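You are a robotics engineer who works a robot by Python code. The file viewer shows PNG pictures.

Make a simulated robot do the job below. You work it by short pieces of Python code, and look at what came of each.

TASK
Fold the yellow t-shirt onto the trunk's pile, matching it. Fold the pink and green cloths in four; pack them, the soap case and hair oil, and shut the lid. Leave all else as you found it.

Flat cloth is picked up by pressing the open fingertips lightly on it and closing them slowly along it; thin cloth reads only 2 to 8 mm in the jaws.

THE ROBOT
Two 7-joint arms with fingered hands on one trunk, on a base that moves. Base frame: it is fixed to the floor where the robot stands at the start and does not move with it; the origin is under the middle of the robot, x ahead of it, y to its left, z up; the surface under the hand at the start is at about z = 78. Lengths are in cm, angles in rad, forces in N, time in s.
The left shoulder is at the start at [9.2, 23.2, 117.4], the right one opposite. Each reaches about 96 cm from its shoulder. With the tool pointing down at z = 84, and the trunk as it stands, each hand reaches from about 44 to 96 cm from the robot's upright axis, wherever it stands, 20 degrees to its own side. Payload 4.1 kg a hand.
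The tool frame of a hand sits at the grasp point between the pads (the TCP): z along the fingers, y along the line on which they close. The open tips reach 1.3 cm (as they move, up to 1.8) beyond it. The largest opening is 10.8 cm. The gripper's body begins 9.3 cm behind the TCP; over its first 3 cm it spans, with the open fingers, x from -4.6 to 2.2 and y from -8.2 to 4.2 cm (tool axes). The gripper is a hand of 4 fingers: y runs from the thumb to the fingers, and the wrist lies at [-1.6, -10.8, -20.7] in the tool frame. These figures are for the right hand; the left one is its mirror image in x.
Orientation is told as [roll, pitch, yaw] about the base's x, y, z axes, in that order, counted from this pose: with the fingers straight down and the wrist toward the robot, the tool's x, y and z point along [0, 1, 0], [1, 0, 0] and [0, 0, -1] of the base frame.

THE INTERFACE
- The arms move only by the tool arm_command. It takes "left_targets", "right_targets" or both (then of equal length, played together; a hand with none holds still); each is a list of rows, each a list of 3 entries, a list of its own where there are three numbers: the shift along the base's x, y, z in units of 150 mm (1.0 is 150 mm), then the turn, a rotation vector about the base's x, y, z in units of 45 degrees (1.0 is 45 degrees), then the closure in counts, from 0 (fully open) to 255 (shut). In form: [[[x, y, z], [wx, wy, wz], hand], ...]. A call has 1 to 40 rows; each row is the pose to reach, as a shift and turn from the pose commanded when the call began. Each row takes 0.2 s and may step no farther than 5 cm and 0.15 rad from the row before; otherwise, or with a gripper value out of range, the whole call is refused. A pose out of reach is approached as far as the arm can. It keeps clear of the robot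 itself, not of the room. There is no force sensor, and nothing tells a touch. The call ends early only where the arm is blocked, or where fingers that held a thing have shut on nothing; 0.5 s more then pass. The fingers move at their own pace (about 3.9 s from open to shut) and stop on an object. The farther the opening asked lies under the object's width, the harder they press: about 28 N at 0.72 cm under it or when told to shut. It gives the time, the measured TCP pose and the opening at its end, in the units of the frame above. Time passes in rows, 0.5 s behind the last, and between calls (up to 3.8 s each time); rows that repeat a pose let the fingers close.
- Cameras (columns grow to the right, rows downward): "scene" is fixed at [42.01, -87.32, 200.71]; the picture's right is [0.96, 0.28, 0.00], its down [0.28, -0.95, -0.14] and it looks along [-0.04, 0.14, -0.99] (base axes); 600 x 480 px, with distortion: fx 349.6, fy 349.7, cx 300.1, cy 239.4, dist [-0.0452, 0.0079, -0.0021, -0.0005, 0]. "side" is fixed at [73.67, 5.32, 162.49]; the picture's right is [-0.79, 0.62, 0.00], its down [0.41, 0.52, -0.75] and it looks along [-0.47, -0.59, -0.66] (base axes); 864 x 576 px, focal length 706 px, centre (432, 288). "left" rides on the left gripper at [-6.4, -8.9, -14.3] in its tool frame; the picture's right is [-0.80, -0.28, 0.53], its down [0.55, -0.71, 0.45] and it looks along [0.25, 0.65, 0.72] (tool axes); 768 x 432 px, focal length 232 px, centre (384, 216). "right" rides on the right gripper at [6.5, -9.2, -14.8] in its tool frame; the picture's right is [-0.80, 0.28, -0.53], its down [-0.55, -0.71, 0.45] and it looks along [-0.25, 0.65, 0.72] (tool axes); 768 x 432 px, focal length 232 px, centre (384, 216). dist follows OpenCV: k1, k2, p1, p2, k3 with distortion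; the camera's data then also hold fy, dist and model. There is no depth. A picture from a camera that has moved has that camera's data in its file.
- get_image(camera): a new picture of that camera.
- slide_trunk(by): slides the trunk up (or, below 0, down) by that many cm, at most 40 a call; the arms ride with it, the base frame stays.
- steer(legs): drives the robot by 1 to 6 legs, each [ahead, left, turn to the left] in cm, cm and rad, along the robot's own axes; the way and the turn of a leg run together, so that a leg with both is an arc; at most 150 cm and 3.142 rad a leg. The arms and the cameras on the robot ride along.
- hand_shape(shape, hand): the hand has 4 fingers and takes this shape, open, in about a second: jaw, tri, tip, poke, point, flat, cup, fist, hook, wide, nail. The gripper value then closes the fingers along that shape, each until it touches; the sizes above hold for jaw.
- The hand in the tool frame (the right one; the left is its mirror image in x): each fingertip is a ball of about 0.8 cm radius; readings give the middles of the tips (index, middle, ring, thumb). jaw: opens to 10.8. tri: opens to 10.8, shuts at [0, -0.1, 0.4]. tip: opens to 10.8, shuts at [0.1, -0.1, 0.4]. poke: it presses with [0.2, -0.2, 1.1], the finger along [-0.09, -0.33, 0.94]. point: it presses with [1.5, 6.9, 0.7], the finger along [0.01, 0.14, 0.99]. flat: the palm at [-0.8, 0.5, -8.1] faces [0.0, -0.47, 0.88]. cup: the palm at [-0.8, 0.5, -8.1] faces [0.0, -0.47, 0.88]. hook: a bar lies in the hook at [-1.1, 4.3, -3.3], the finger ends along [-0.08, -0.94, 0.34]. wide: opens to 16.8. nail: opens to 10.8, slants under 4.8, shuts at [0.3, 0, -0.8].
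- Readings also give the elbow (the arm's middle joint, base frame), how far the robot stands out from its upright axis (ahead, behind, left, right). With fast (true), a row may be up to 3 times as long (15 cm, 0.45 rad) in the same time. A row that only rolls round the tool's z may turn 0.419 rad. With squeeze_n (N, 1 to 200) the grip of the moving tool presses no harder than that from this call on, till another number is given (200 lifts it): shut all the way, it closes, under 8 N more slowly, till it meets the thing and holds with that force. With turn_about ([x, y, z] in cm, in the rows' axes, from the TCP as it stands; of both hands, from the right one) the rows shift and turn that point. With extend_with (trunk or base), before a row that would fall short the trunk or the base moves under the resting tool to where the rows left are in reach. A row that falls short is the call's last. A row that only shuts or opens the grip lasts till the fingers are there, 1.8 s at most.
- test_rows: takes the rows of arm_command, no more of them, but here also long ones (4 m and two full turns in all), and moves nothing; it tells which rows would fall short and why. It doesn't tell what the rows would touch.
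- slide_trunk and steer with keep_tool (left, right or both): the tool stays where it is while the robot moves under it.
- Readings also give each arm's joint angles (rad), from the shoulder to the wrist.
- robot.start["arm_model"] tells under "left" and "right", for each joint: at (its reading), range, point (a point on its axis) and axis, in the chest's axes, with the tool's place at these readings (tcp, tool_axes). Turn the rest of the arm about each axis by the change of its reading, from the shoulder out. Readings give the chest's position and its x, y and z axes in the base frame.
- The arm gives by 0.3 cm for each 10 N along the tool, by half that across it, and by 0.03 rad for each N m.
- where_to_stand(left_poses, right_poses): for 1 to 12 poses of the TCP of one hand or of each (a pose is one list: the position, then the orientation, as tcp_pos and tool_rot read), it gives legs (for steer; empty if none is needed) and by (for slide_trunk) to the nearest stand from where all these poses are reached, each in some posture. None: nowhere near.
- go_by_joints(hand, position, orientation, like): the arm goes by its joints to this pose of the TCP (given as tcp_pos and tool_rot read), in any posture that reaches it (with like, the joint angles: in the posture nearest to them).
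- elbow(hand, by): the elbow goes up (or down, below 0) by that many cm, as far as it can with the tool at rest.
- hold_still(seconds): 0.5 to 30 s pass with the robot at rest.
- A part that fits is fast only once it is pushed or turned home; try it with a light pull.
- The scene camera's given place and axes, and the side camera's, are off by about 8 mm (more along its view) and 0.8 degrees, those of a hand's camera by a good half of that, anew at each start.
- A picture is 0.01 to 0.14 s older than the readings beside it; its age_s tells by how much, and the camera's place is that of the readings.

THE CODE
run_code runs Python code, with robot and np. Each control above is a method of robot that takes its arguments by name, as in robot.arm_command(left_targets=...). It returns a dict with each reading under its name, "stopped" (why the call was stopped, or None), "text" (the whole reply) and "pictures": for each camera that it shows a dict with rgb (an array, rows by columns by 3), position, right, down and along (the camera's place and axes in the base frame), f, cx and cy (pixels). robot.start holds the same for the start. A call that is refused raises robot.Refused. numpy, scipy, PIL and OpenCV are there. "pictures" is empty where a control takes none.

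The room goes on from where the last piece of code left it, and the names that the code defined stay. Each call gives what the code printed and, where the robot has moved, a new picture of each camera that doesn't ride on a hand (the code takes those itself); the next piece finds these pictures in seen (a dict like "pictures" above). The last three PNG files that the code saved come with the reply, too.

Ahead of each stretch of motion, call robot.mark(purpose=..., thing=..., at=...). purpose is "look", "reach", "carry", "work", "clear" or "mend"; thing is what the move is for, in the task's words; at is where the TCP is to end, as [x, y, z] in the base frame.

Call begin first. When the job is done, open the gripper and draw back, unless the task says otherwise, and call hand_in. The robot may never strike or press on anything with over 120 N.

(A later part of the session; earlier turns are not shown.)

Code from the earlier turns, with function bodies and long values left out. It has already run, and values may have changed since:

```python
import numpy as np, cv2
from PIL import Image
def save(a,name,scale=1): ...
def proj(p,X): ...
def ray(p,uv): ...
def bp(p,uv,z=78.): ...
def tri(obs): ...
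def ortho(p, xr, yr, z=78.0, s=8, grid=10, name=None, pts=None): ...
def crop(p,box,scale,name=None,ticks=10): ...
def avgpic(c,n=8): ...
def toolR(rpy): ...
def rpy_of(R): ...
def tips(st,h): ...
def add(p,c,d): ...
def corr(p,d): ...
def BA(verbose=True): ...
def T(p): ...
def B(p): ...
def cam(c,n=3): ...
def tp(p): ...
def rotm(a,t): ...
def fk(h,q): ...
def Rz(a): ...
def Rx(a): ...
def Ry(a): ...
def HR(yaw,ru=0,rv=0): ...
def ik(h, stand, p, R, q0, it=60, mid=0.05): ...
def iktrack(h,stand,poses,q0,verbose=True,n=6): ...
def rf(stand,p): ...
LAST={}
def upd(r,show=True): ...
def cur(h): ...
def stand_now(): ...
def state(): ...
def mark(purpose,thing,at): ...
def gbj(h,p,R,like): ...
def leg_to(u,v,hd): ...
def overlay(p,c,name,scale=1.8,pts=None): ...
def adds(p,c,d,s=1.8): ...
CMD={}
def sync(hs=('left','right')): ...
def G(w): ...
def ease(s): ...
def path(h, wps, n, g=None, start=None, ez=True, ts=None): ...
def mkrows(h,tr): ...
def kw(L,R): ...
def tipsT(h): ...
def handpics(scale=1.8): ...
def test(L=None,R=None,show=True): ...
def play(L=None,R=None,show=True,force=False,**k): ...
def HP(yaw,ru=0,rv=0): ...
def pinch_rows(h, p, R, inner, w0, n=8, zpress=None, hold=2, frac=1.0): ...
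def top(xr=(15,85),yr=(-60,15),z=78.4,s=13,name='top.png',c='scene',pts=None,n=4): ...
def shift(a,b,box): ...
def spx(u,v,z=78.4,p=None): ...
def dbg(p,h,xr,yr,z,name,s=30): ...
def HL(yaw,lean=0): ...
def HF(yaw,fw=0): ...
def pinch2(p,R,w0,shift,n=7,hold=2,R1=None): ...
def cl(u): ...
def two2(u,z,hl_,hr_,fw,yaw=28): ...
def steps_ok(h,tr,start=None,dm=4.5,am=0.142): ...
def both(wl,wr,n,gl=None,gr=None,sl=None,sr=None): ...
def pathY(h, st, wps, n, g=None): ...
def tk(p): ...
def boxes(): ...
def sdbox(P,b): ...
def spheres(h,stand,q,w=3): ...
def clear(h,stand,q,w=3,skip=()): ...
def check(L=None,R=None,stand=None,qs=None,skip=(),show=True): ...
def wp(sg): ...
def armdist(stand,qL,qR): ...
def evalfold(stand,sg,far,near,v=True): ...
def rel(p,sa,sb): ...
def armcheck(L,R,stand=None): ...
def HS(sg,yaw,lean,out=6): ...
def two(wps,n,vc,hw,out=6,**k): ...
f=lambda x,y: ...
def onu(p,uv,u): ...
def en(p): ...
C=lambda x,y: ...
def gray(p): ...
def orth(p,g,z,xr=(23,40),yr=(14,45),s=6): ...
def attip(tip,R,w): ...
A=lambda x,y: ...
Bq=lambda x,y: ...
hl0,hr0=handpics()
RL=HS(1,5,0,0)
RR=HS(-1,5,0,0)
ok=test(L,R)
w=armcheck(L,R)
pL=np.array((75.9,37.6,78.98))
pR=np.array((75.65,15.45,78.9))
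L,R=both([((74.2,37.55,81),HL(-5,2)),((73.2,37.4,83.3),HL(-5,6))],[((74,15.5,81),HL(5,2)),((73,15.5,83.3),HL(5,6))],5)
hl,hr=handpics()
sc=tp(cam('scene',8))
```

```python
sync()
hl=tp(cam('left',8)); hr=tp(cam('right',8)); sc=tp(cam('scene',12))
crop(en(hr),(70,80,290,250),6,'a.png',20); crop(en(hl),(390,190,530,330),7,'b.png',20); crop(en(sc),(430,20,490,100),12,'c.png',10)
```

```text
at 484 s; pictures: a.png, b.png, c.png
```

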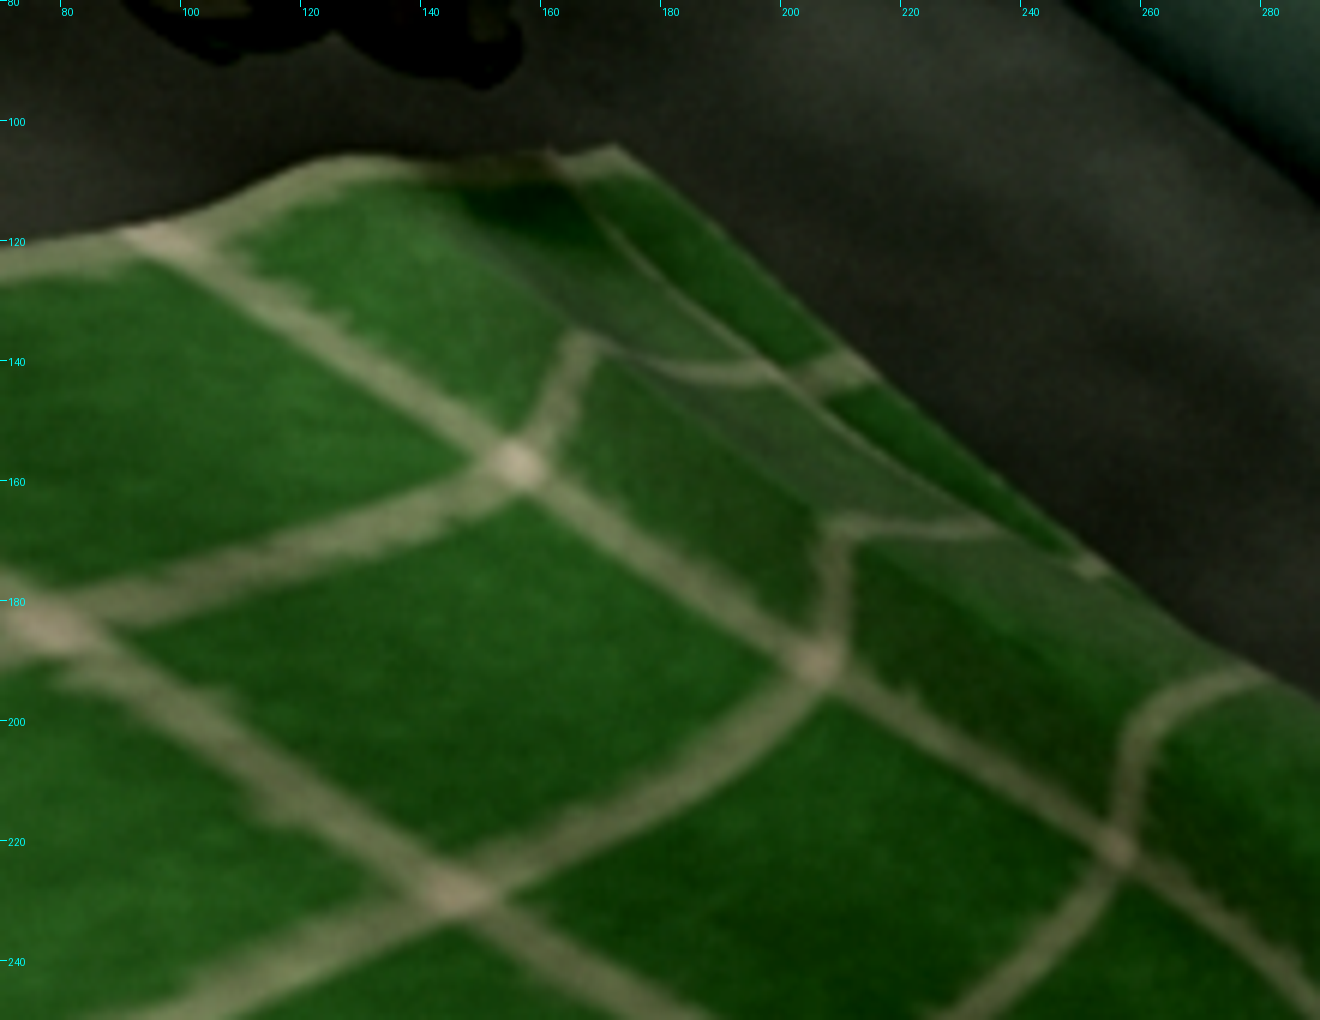

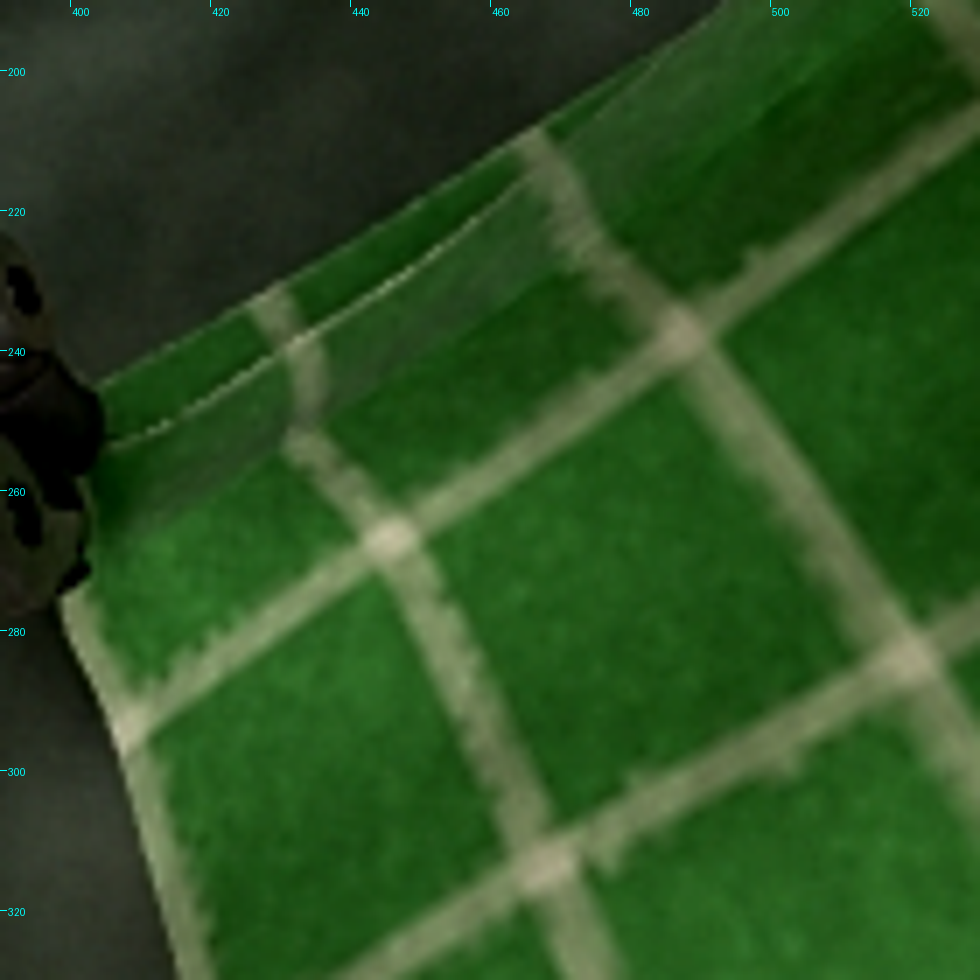

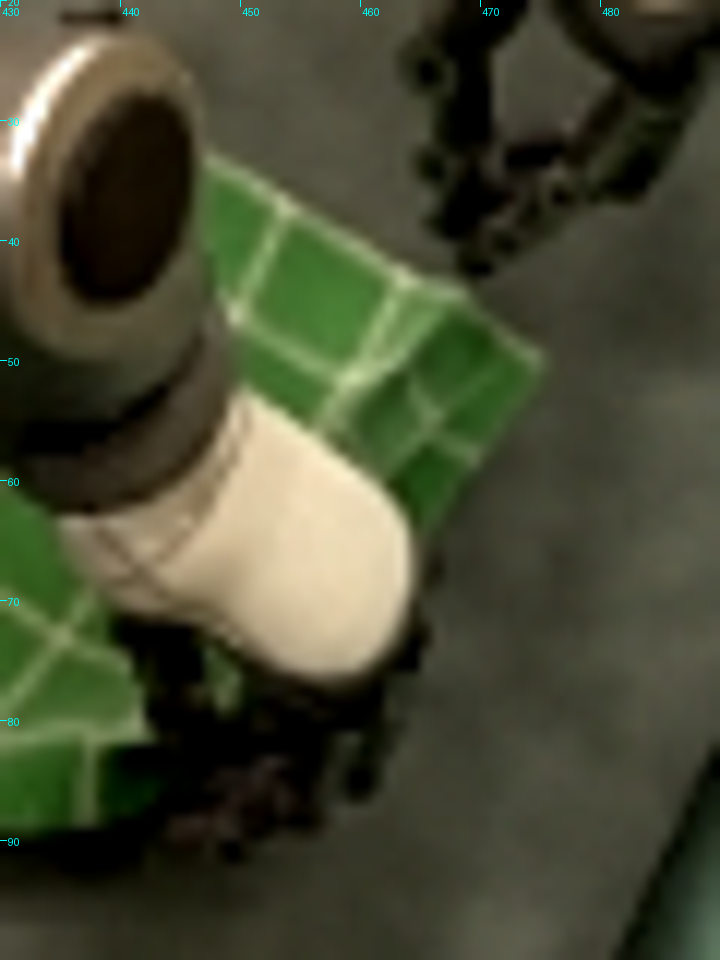

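```python
A=lambda x,y:(70+x/6,80+y/6); Bq=lambda x,y:(390+x/7,190+y/7)
print('corner',bp(hr,A(615,148),78.1),'edge@line',tri([(hr,A(865,362)),(hl,Bq(268,292))]),'nose',tri([(hr,A(780,373)),(hl,Bq(303,340))]),'hump',tri([(hr,A(588,342)),(hl,Bq(300,437))]),'2nd',tri([(hr,A(517,462)),(hl,Bq(390,538))]))
mark('mend','green cloth: spread the pleat at the far left corner',(76.6,36.4,79))
RL=HL(-3,1.2)
p=np.array((74.55,36.6,79.0))
L,_=both([((74.4,36.8,81.6),RL),(p,RL)],None,7,gl=G(3.6))
for i in range(1,8): L.append((p+[1.75*min(1,i/6.5),-.1*i/7,0],RL,G(3.6+3.4*i/7)))
R=[CMD['right']+(255,)]*len(L)
ok=test(L,R)
if ok: play(L,R)
print(tipsT('left'))
hl,hr=handpics()
dbg(hl,'left',(66,84),(27,45),78.1,'a.png',36)
```

```text
corner [78.1  38.23 78.1 ] edge@line (array([77.91, 33.94, 77.65]), [0.029393387103141492, 0.02939338710316726]) nose (array([76.22, 33.82, 78.37]), [0.033292202913177, 0.03329220291314486]) hump (array([74.09, 34.45, 79.45]), [0.009244467994304858, 0.009244467994303236]) 2nd (array([72.99, 34.35, 77.98]), [0.0031360080081383867, 0.003136008008131666])
TEST: every row is in reach
t 487.4 stopped None stand [ -0.52  22.04   1.84 136.05]
  left [76.39 36.41 79.27] rpy [ 0.1 -1.1 -3.1] w 7.06 q [ 0.72  0.17 -0.74  0.81  0.19 -0.73  0.72] elb [ 33.  48. 109.]
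  right [73.03 15.47 83.27] rpy [ 0.1 -6.   4.9] w 0.63 q [ 0.75  0.41 -1.18  1.22  0.13 -0.88  1.28] elb [ 36. -10. 111.]
   left meas-cmd [ 0.09 -0.09  0.27] tips [[-0.85, 4.14, 0.38], [0.89, 4.16, 0.41], [2.83, 4.31, 0.05], [0.55, -4.63, 0.24]]
   right meas-cmd [-0.01 -0.03  0.02] tips [[0.97, 1.09, 0.35], [-1.03, 0.89, 0.29], [-2.69, 0.64, 0.02], [0.22, -0.17, 0.03]]
[[80.48 35.34 78.97]
 [80.6  37.08 78.94]
 [80.84 39.01 79.31]
 [71.8  37.21 78.94]]
at 487 s; pictures: scene, side, hl.png, hr.png, a.png
```

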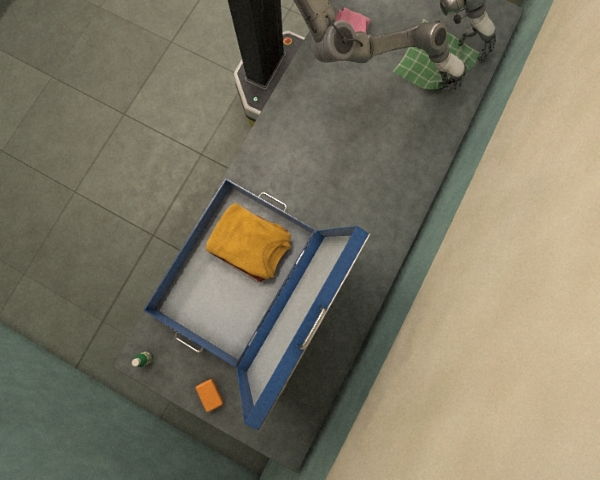

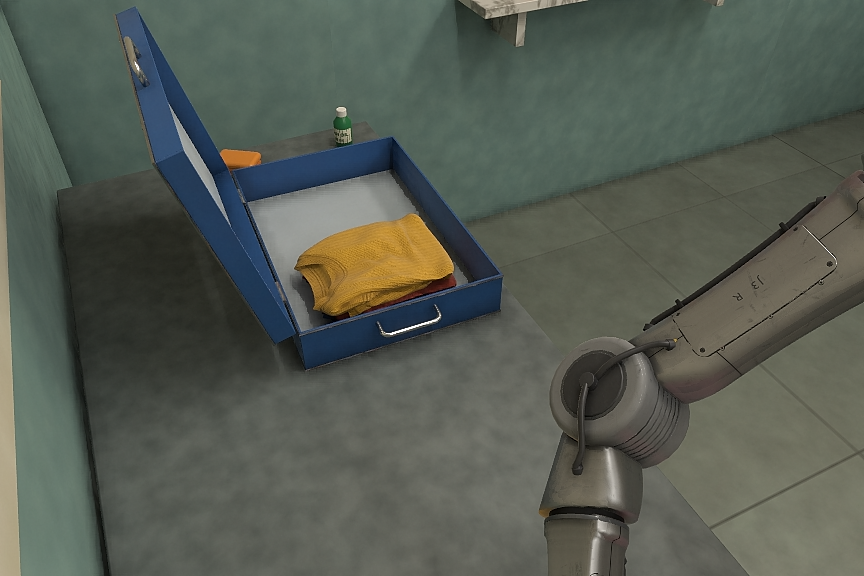

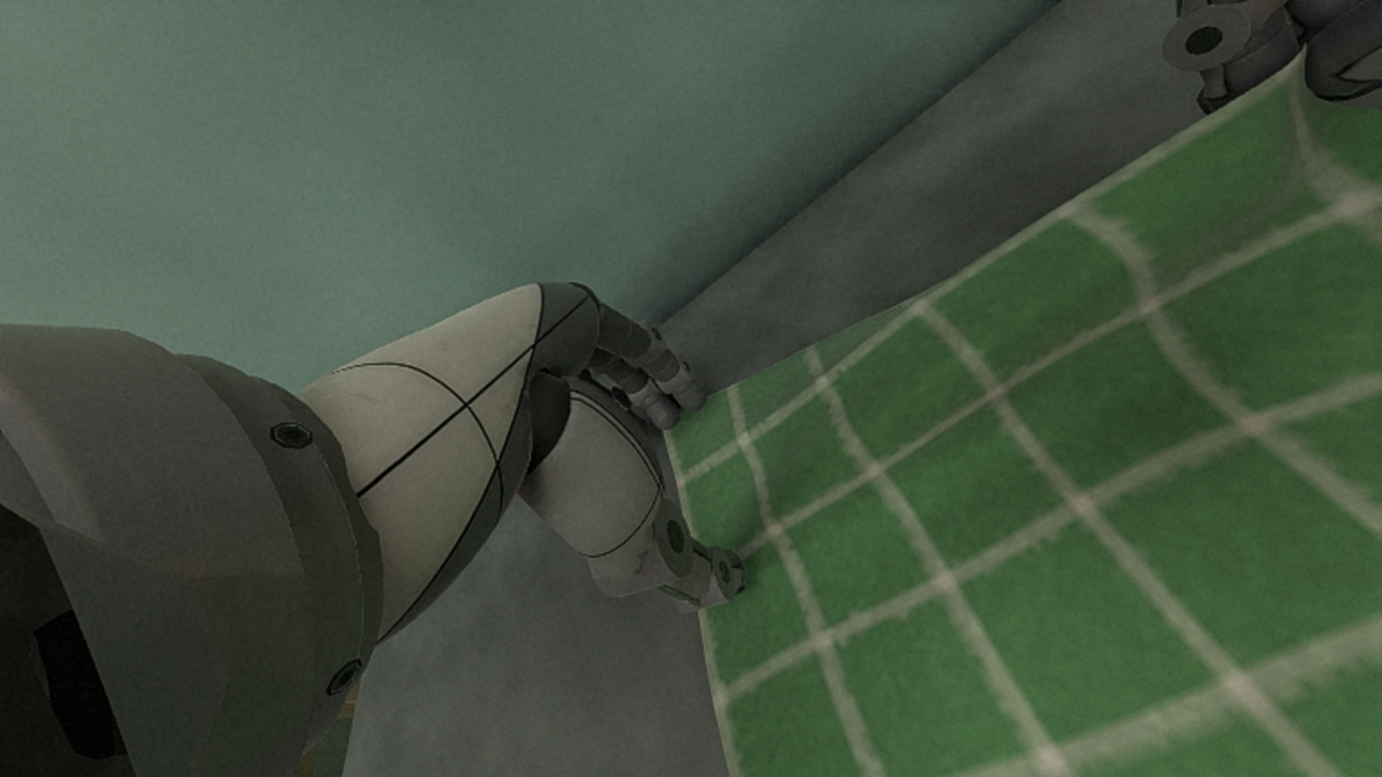

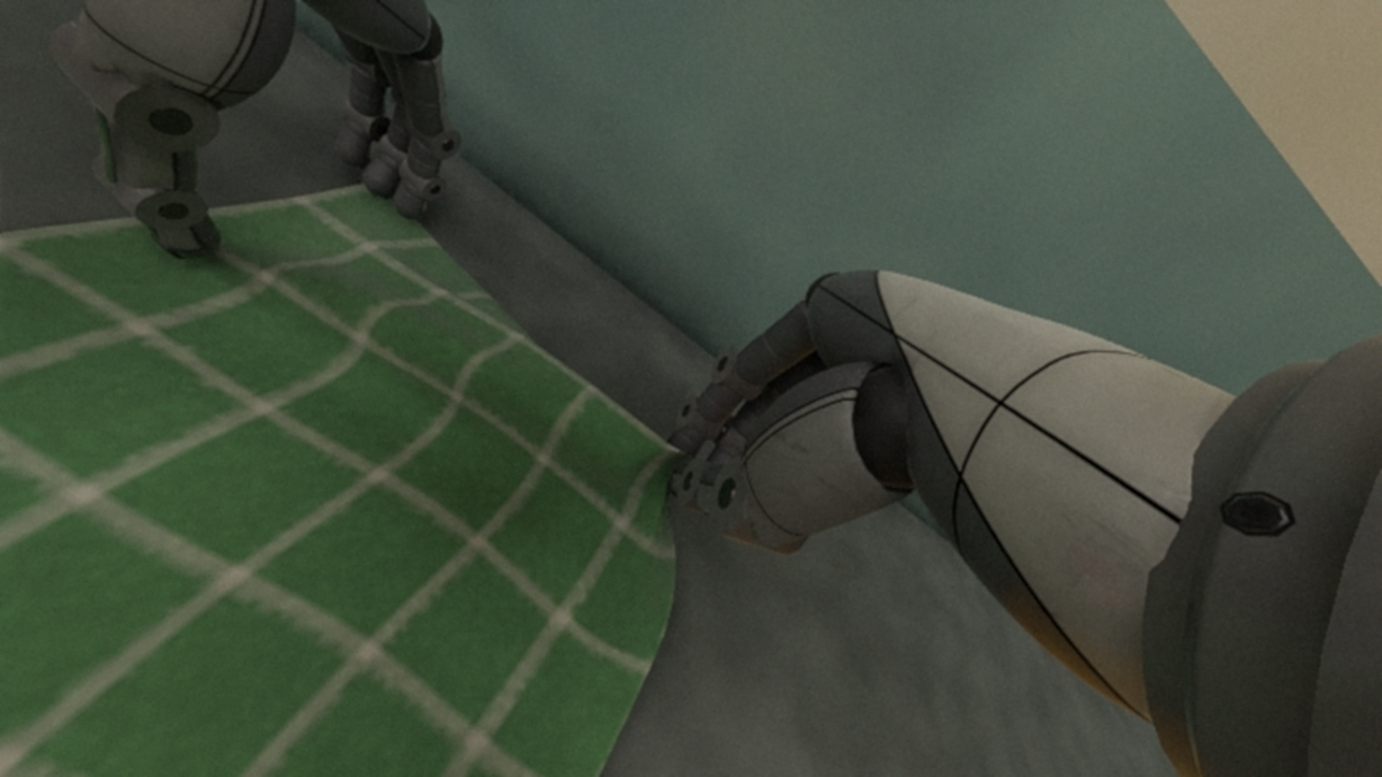

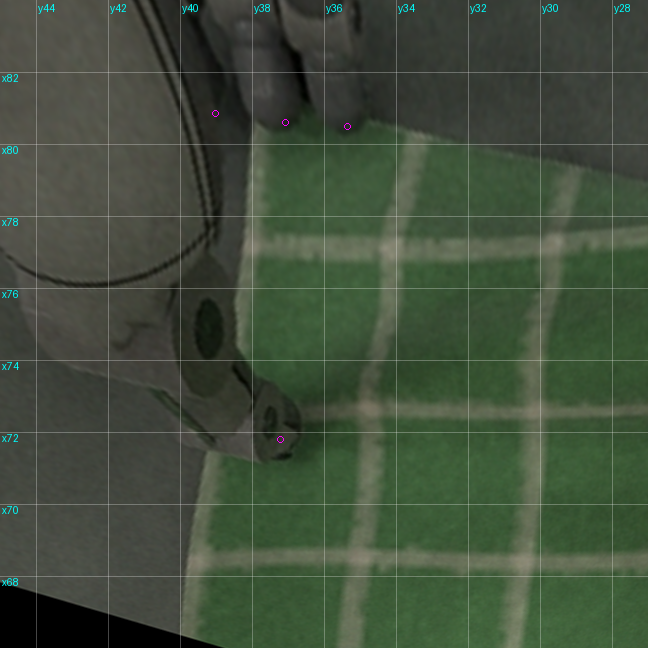

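```python
mark('mend','green cloth: pinch the far left corner again',(75.4,35.9,79))
RL=HL(-3,1.2); p=np.array((76.8,35.85,78.98))
L,_=both([((76.5,36.2,80.9),RL)],None,3,gl=lambda x:G(7))
L2,_=both([((76.8,35.9,81),RL),(p,RL)],None,9,gl=G(3.0),sl=L[-1][:2])
L+=L2+pinch2(p,RL,3.0,-1.5,n=9,R1=HL(-3,4))
R=[CMD['right']+(255,)]*len(L)
ok=test(L,R)
if ok: play(L,R,squeeze_n=16)
hl,hr=handpics()
```

```text
TEST: every row is in reach
t 492.5 stopped None stand [ -0.52  22.04   1.84 136.06]
  left [75.38 35.89 79.22] rpy [ 0.  -4.3 -3.3] w 0.8 q [ 0.66  0.17 -0.72  0.89  0.08 -0.71  0.78] elb [ 32.  49. 107.]
  right [73.03 15.47 83.27] rpy [ 0.1 -6.   4.9] w 0.63 q [ 0.75  0.41 -1.18  1.22  0.14 -0.88  1.28] elb [ 36. -10. 111.]
   left meas-cmd [ 0.08 -0.03  0.24] tips [[-0.78, 1.18, 0.43], [0.98, 1.03, 0.35], [2.64, 0.71, -0.06], [-0.21, -0.37, 0.01]]
   right meas-cmd [-0.01 -0.03  0.02] tips [[0.97, 1.09, 0.35], [-1.03, 0.89, 0.29], [-2.69, 0.64, 0.02], [0.22, -0.17, 0.03]]
at 492 s; pictures: scene, side, hl.png, hr.png
```

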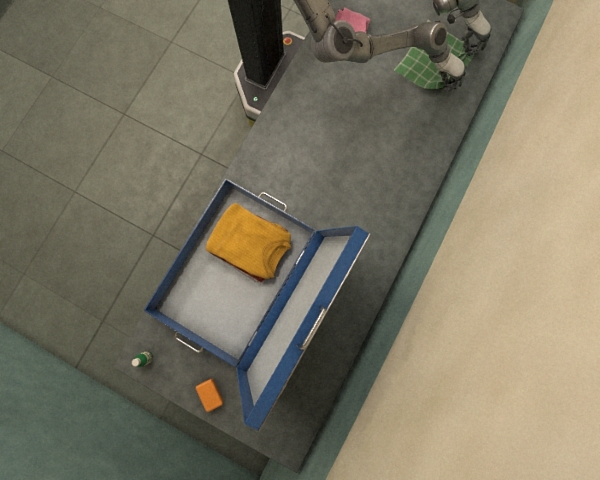

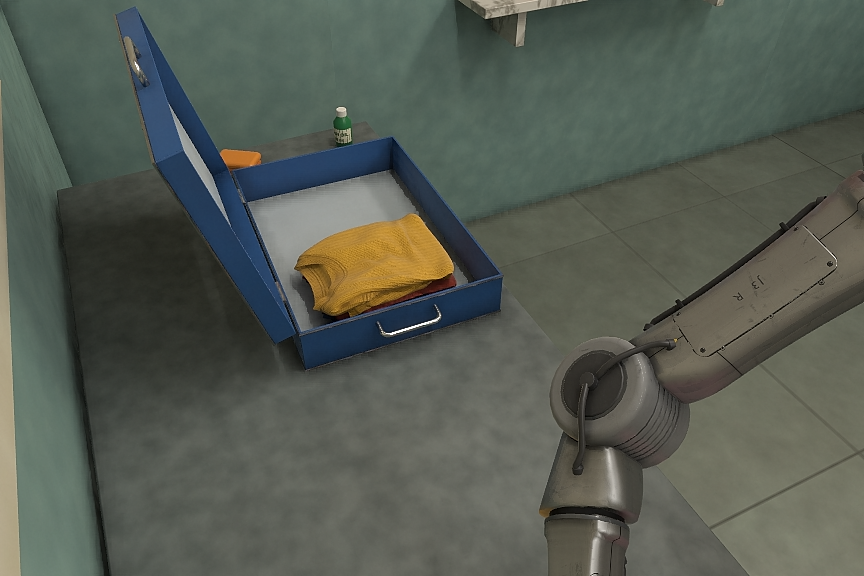

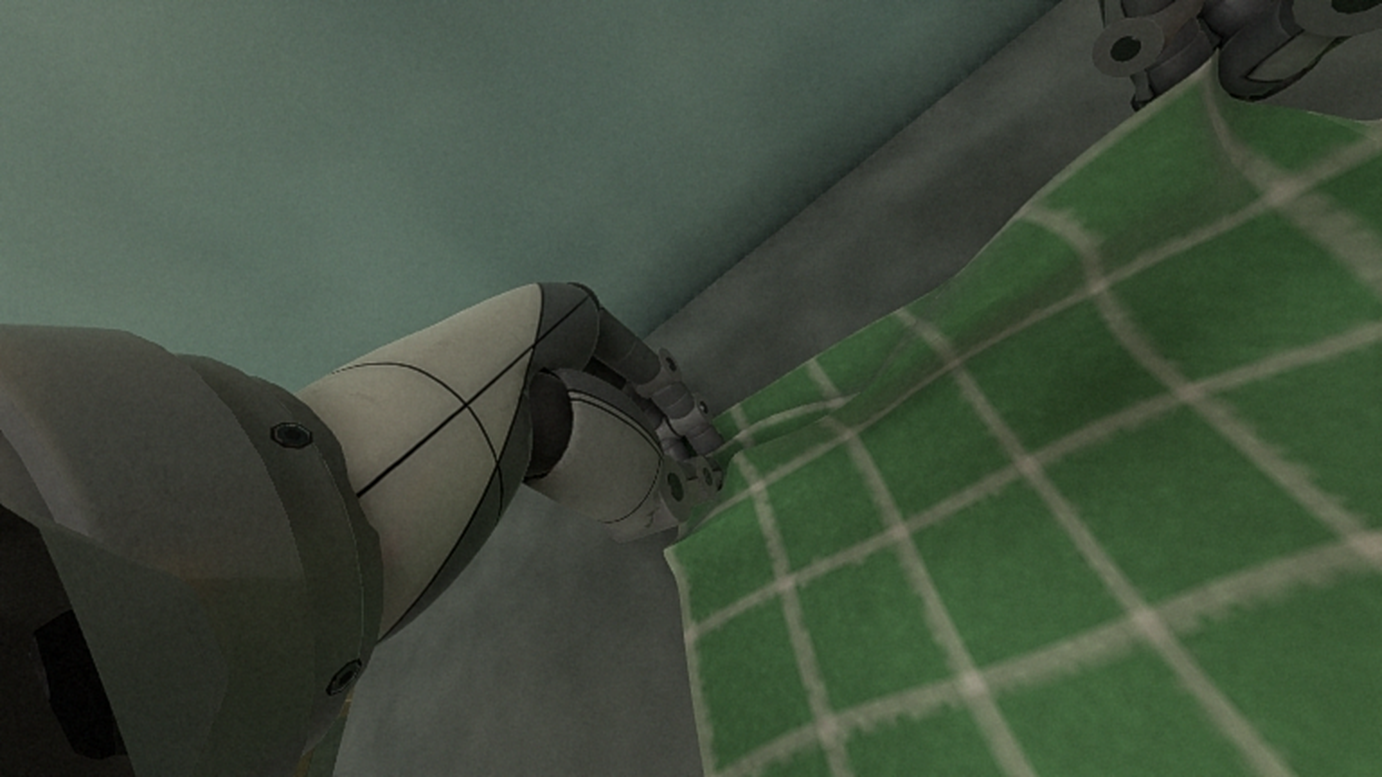

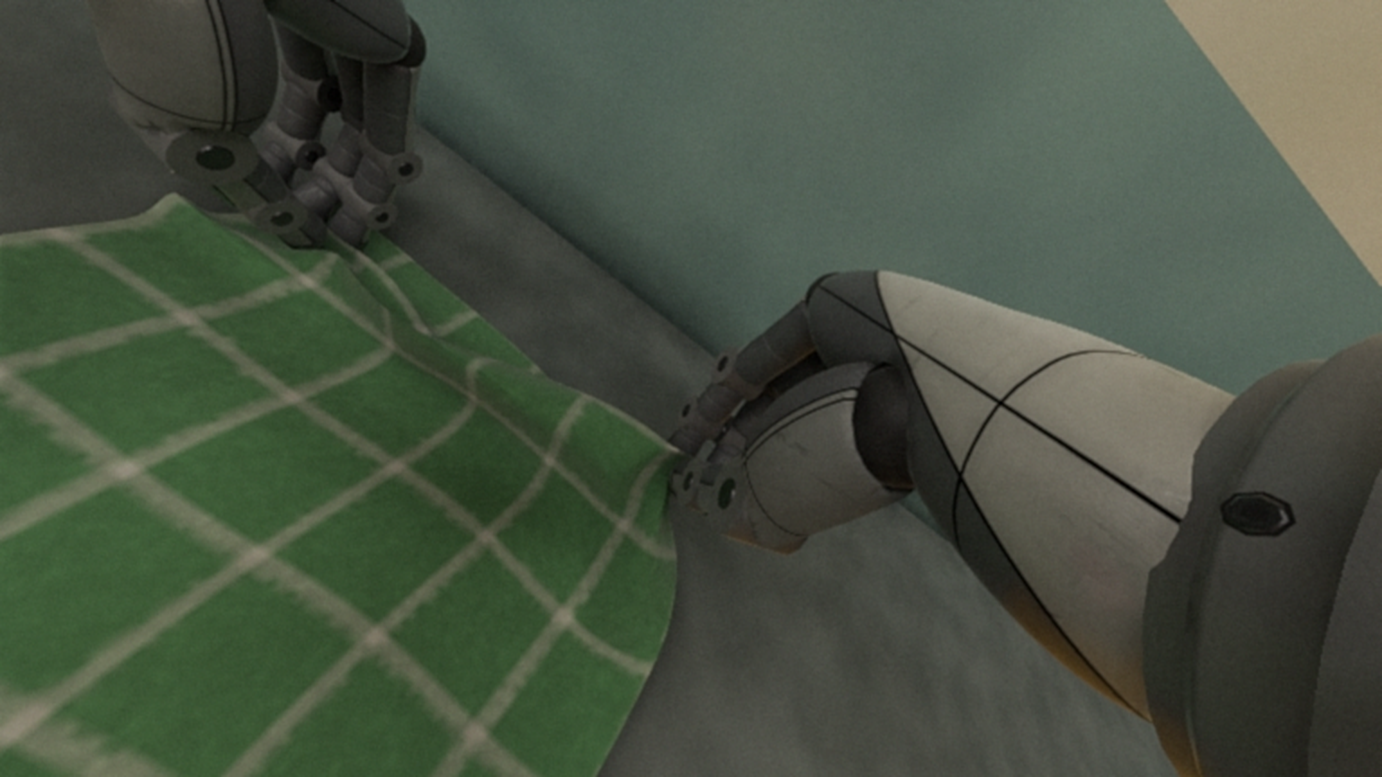

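```python
mark('work','green cloth: fold the far edge to the near edge',(60.6,14.6,81))
L,R=both([((75,36,81),HL(-3,5)),((73.2,36.4,83.3),HL(-3,7)),((71.5,36.6,84.3),HL(-3,9))],[((71.3,15.3,84.3),HL(4,9))],7,gl=255,gr=255)
play(L,R)
hl,hr=handpics()
sc=tp(cam('scene',8)); ortho(sc,(48,84),(7,45),78.1,18,2,'a.png')
```

```text
t 494.6 stopped None stand [ -0.52  22.04   1.84 136.02]
  left [71.45 36.67 84.31] rpy [ 0.1 -8.9 -3.1] w 0.71 q [ 0.5   0.28 -0.71  1.3  -0.03 -0.89  0.83] elb [ 27.  54. 105.]
  right [71.26 15.32 84.26] rpy [ 0.  -9.   4.2] w 0.63 q [ 0.69  0.44 -1.16  1.33  0.02 -0.93  1.34] elb [ 34. -11. 110.]
   left meas-cmd [-0.05  0.07  0.01] tips [[-0.78, 1.18, 0.43], [1.02, 0.88, 0.29], [2.62, 0.64, -0.04], [-0.21, -0.37, 0.01]]
   right meas-cmd [-0.04  0.02 -0.04] tips [[0.97, 1.09, 0.35], [-1.03, 0.89, 0.29], [-2.69, 0.64, 0.02], [0.22, -0.17, 0.03]]
at 495 s; pictures: scene, side, hl.png, hr.png, a.png
```

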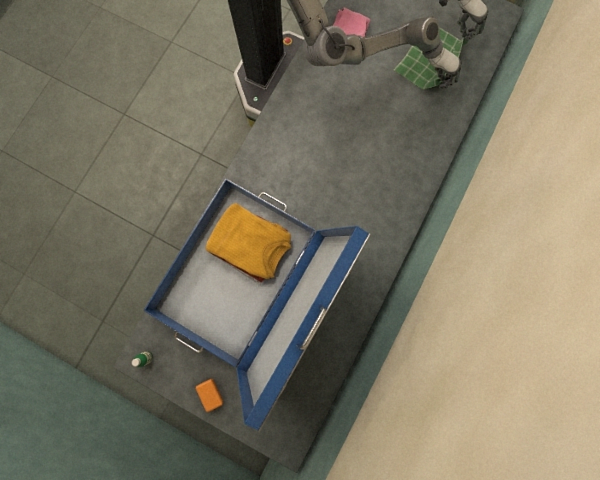

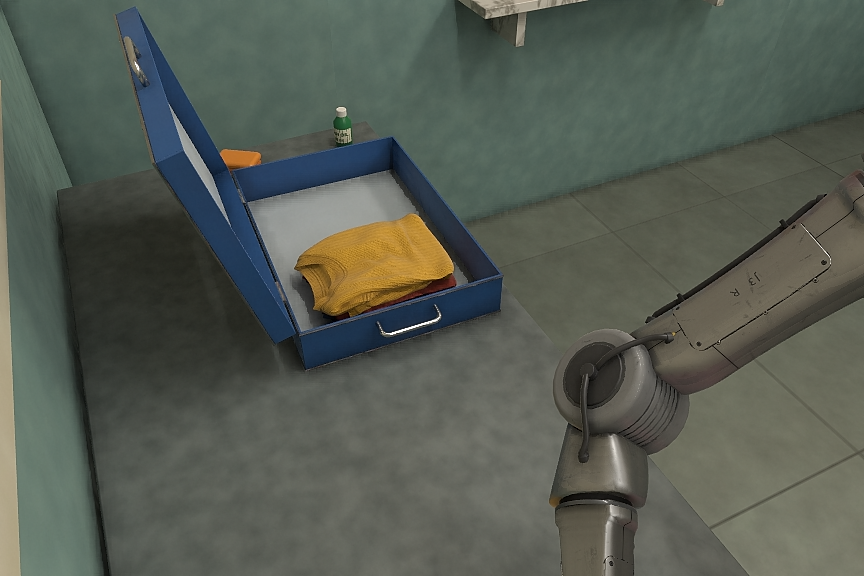

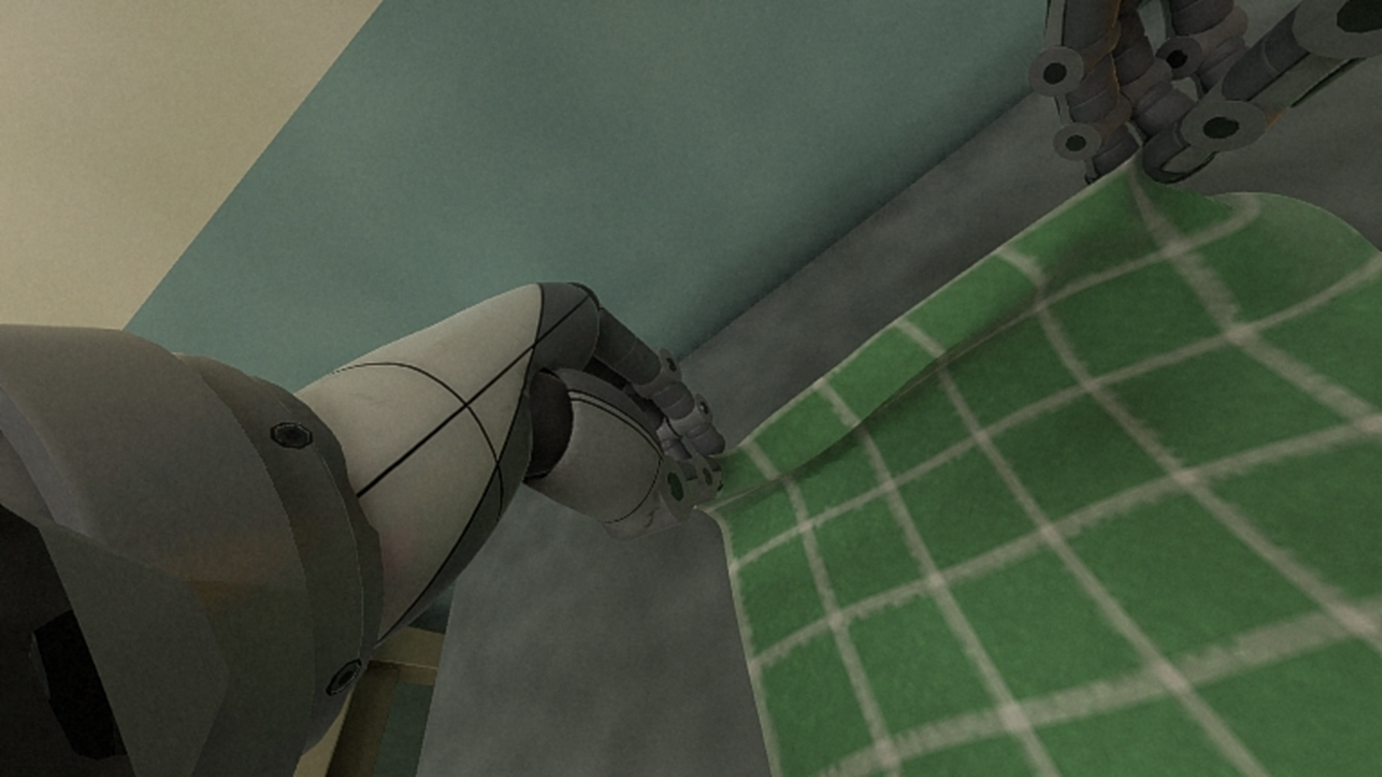

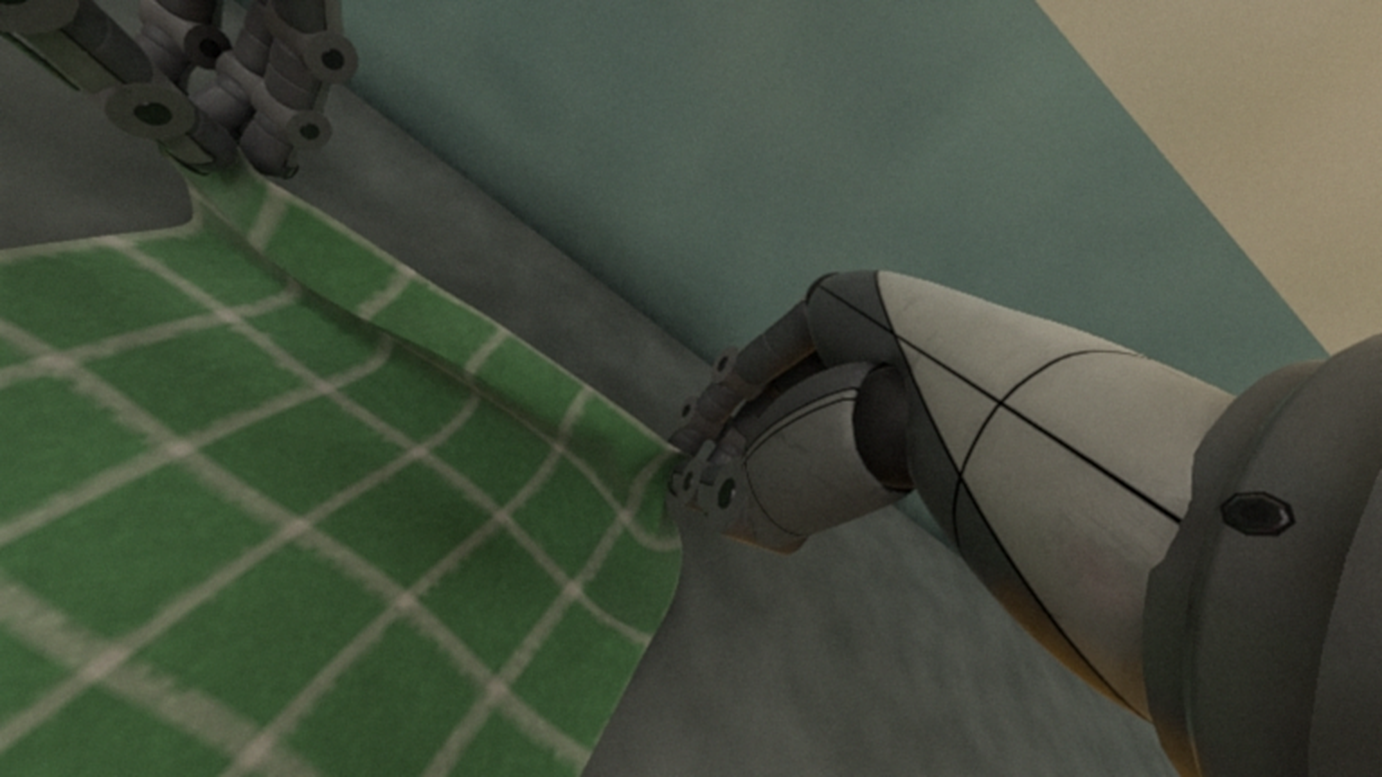

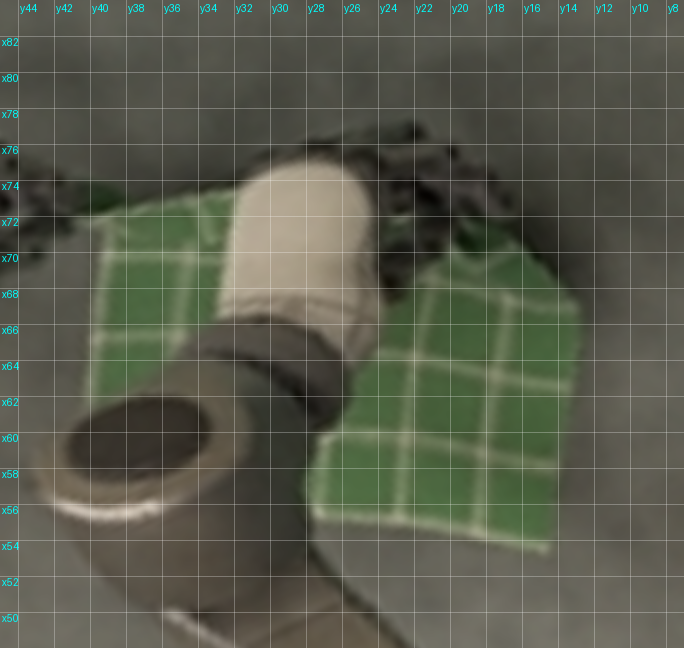

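```python
L,R=both([((68,36.9,84.6),HL(-4,17)),((64.8,37.1,83.6),HL(-6,27)),((62.4,37.25,81.6),HL(-7,38))],
         [((66.5,15.3,84.8),HL(3,17)),((62.5,15.4,83.8),HL(1,27)),((59.6,15.5,81.6),HL(0,38))],12,gl=255,gr=255)
ok=test(L,R); c=check(L,R); w=armcheck(L,R)
if ok and w[0]>1: play(L,R)
hl,hr=handpics()
sc=tp(cam('scene',8)); ortho(sc,(48,84),(7,45),78.1,18,2,'a.png')
```

```text
TEST: every row is in reach
 check left (2.1, 'wrist', 'table', 11) min|q6| 0.04 end q [-0.01 -0.12 -0.07  1.28 -1.23  0.06  1.09] elb [ 9. 41. 98.] err 0.0
 check right (1.8, 'wrist', 'table', 11) min|q6| 0.94 end q [ 0.34  0.41 -1.2   1.34 -1.02 -1.03  1.95] elb [ 22. -13. 102.] err 0.0
 arms (5.0, 'cam', 'cam', 0)
t 497.5 stopped None stand [ -0.52  22.04   1.84 136.07]
  left [62.33 37.24 81.66] rpy [ -0.2 -37.9  -7.1] w 0.73 q [-0.   -0.1  -0.13  1.29 -1.07  0.01  0.97] elb [ 9. 42. 98.]
  right [59.58 15.48 81.6 ] rpy [ -0.  -37.8   0.1] w 0.63 q [ 0.35  0.42 -1.21  1.35 -1.   -1.04  1.95] elb [ 22. -13. 103.]
   left meas-cmd [-0.07 -0.01  0.06] tips [[-0.78, 1.18, 0.43], [1.02, 0.88, 0.29], [2.62, 0.64, -0.04], [-0.21, -0.37, 0.01]]
   right meas-cmd [-0.02 -0.02 -0.  ] tips [[0.97, 1.09, 0.35], [-1.03, 0.89, 0.29], [-2.69, 0.64, 0.02], [0.22, -0.17, 0.03]]
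at 498 s; pictures: scene, side, hl.png, hr.png, a.png
```

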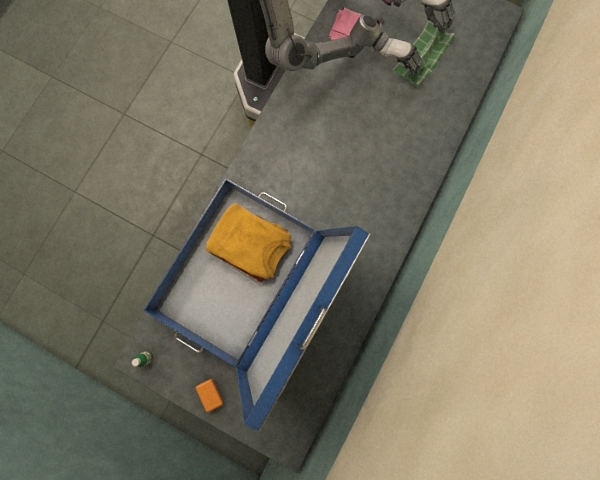

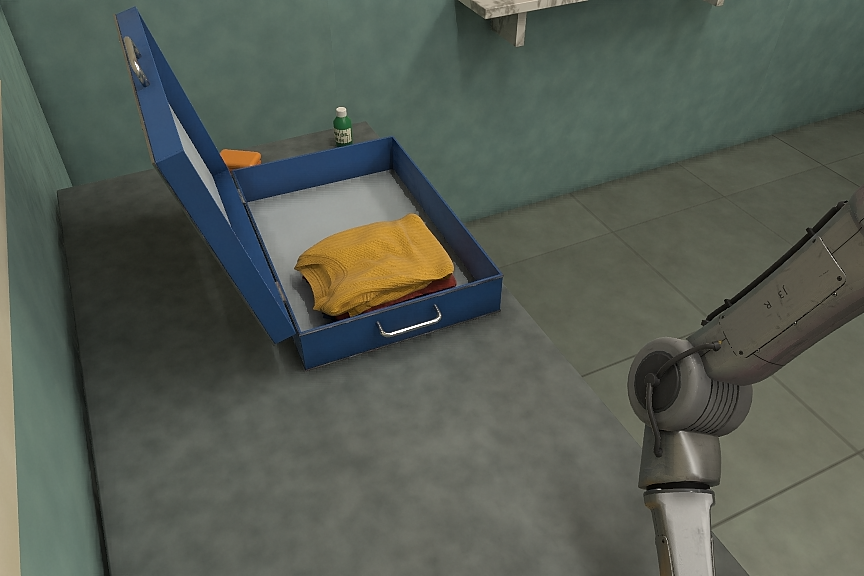

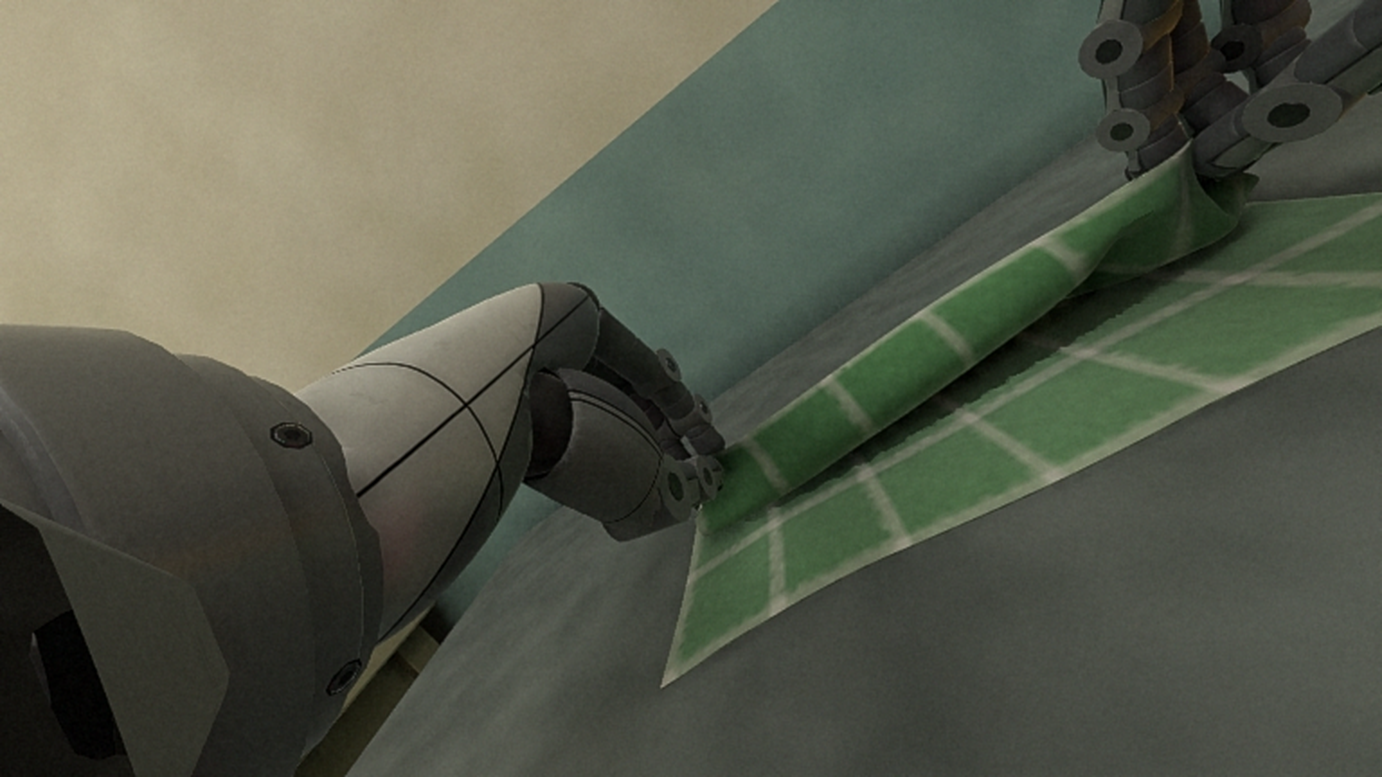

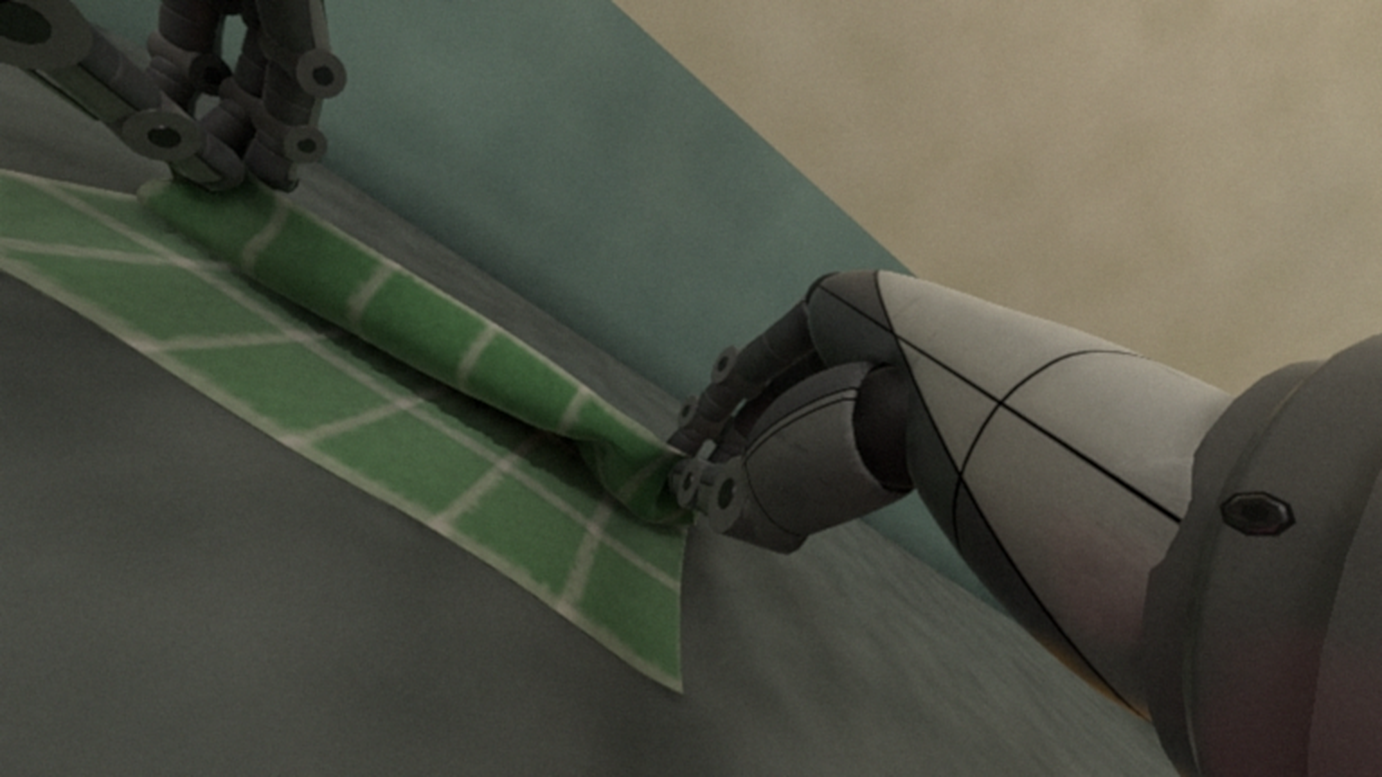

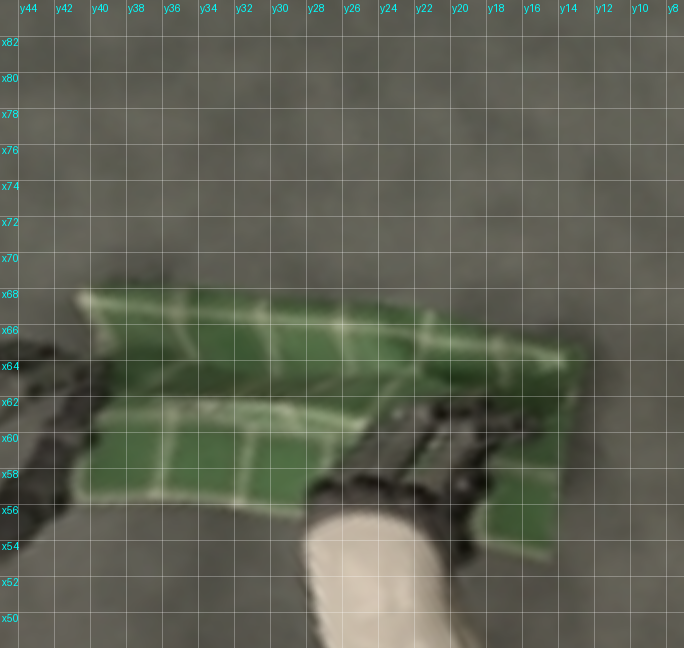

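```python
for h in('left','right'):
    S=spheres(h,stand_now(),np.array(LAST[h+'_joint angles']))
    print(h,[(n,p.round(0).tolist(),round(p[2]-r,1)) for n,p,r in S if n in('fore','wrist','cam') and p[2]-r<88])
print('NL',bp(hl,f(662,687),78.1),'NR',bp(hr,f(683,692),78.1))
sc=tp(cam('scene',10)); crop(en(sc),(320,0,390,55),12,'c.png',10)
def pinkclear(L,R,box=((23,13,77),(39,30,82))):
    lo,hi=np.array(box[0],float),np.array(box[1],float); st=stand_now(); out={}
    for h,tr in(('left',L),('right',R)):
        if not tr: continue
        q=np.array(LAST[h+'_joint angles']); w=(99,)
        for i,(p,Rr,g) in enumerate(tr):
            q,e,_=ik(h,st,p,Rr,q,it=25,mid=.005)
            for n,c,r in spheres(h,st,q,10.8*(1-g/255)):
                d=np.linalg.norm(np.maximum(np.maximum(lo-c,c-hi),0))-r
                if d<w[0]: w=(round(float(d),1),n,i)
        out[h]=w
    print(' pink',out); return min(v[0] for v in out.values())
pinkclear([CMD['left']+(255,)],[CMD['right']+(255,)])
```

```text
left [('fore', [18.0, 40.0, 92.0], np.float64(87.6)), ('fore', [21.0, 40.0, 91.0], np.float64(86.8)), ('fore', [25.0, 40.0, 91.0], np.float64(86.0)), ('fore', [28.0, 39.0, 90.0], np.float64(85.1)), ('fore', [31.0, 39.0, 89.0], np.float64(84.3)), ('fore', [34.0, 38.0, 88.0], np.float64(83.5)), ('fore', [37.0, 38.0, 87.0], np.float64(82.6)), ('fore', [40.0, 38.0, 86.0], np.float64(81.8)), ('wrist', [40.0, 38.0, 86.0], np.float64(80.8)), ('wrist', [41.0, 39.0, 89.0], np.float64(83.4)), ('wrist', [42.0, 41.0, 92.0], np.float64(86.0)), ('cam', [46.0, 33.0, 88.0], np.float64(85.6))]
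right [('fore', [32.0, 1.0, 91.0], np.float64(86.8)), ('fore', [33.0, 3.0, 90.0], np.float64(85.4)), ('fore', [34.0, 6.0, 89.0], np.float64(84.0)), ('fore', [36.0, 9.0, 87.0], np.float64(82.6)), ('fore', [37.0, 11.0, 86.0], np.float64(81.2)), ('wrist', [37.0, 11.0, 86.0], np.float64(80.2)), ('wrist', [38.0, 12.0, 89.0], np.float64(83.1)), ('wrist', [39.0, 14.0, 92.0], np.float64(86.0)), ('cam', [43.0, 22.0, 88.0], np.float64(85.6))]
NL [56.23 41.51 78.1 ] NR [53.04 14.19 78.1 ]
 pink {'left': (3.3, 'wrist', 0), 'right': (-1.8, 'wrist', 0)}
at 498 s; pictures: c.png
```

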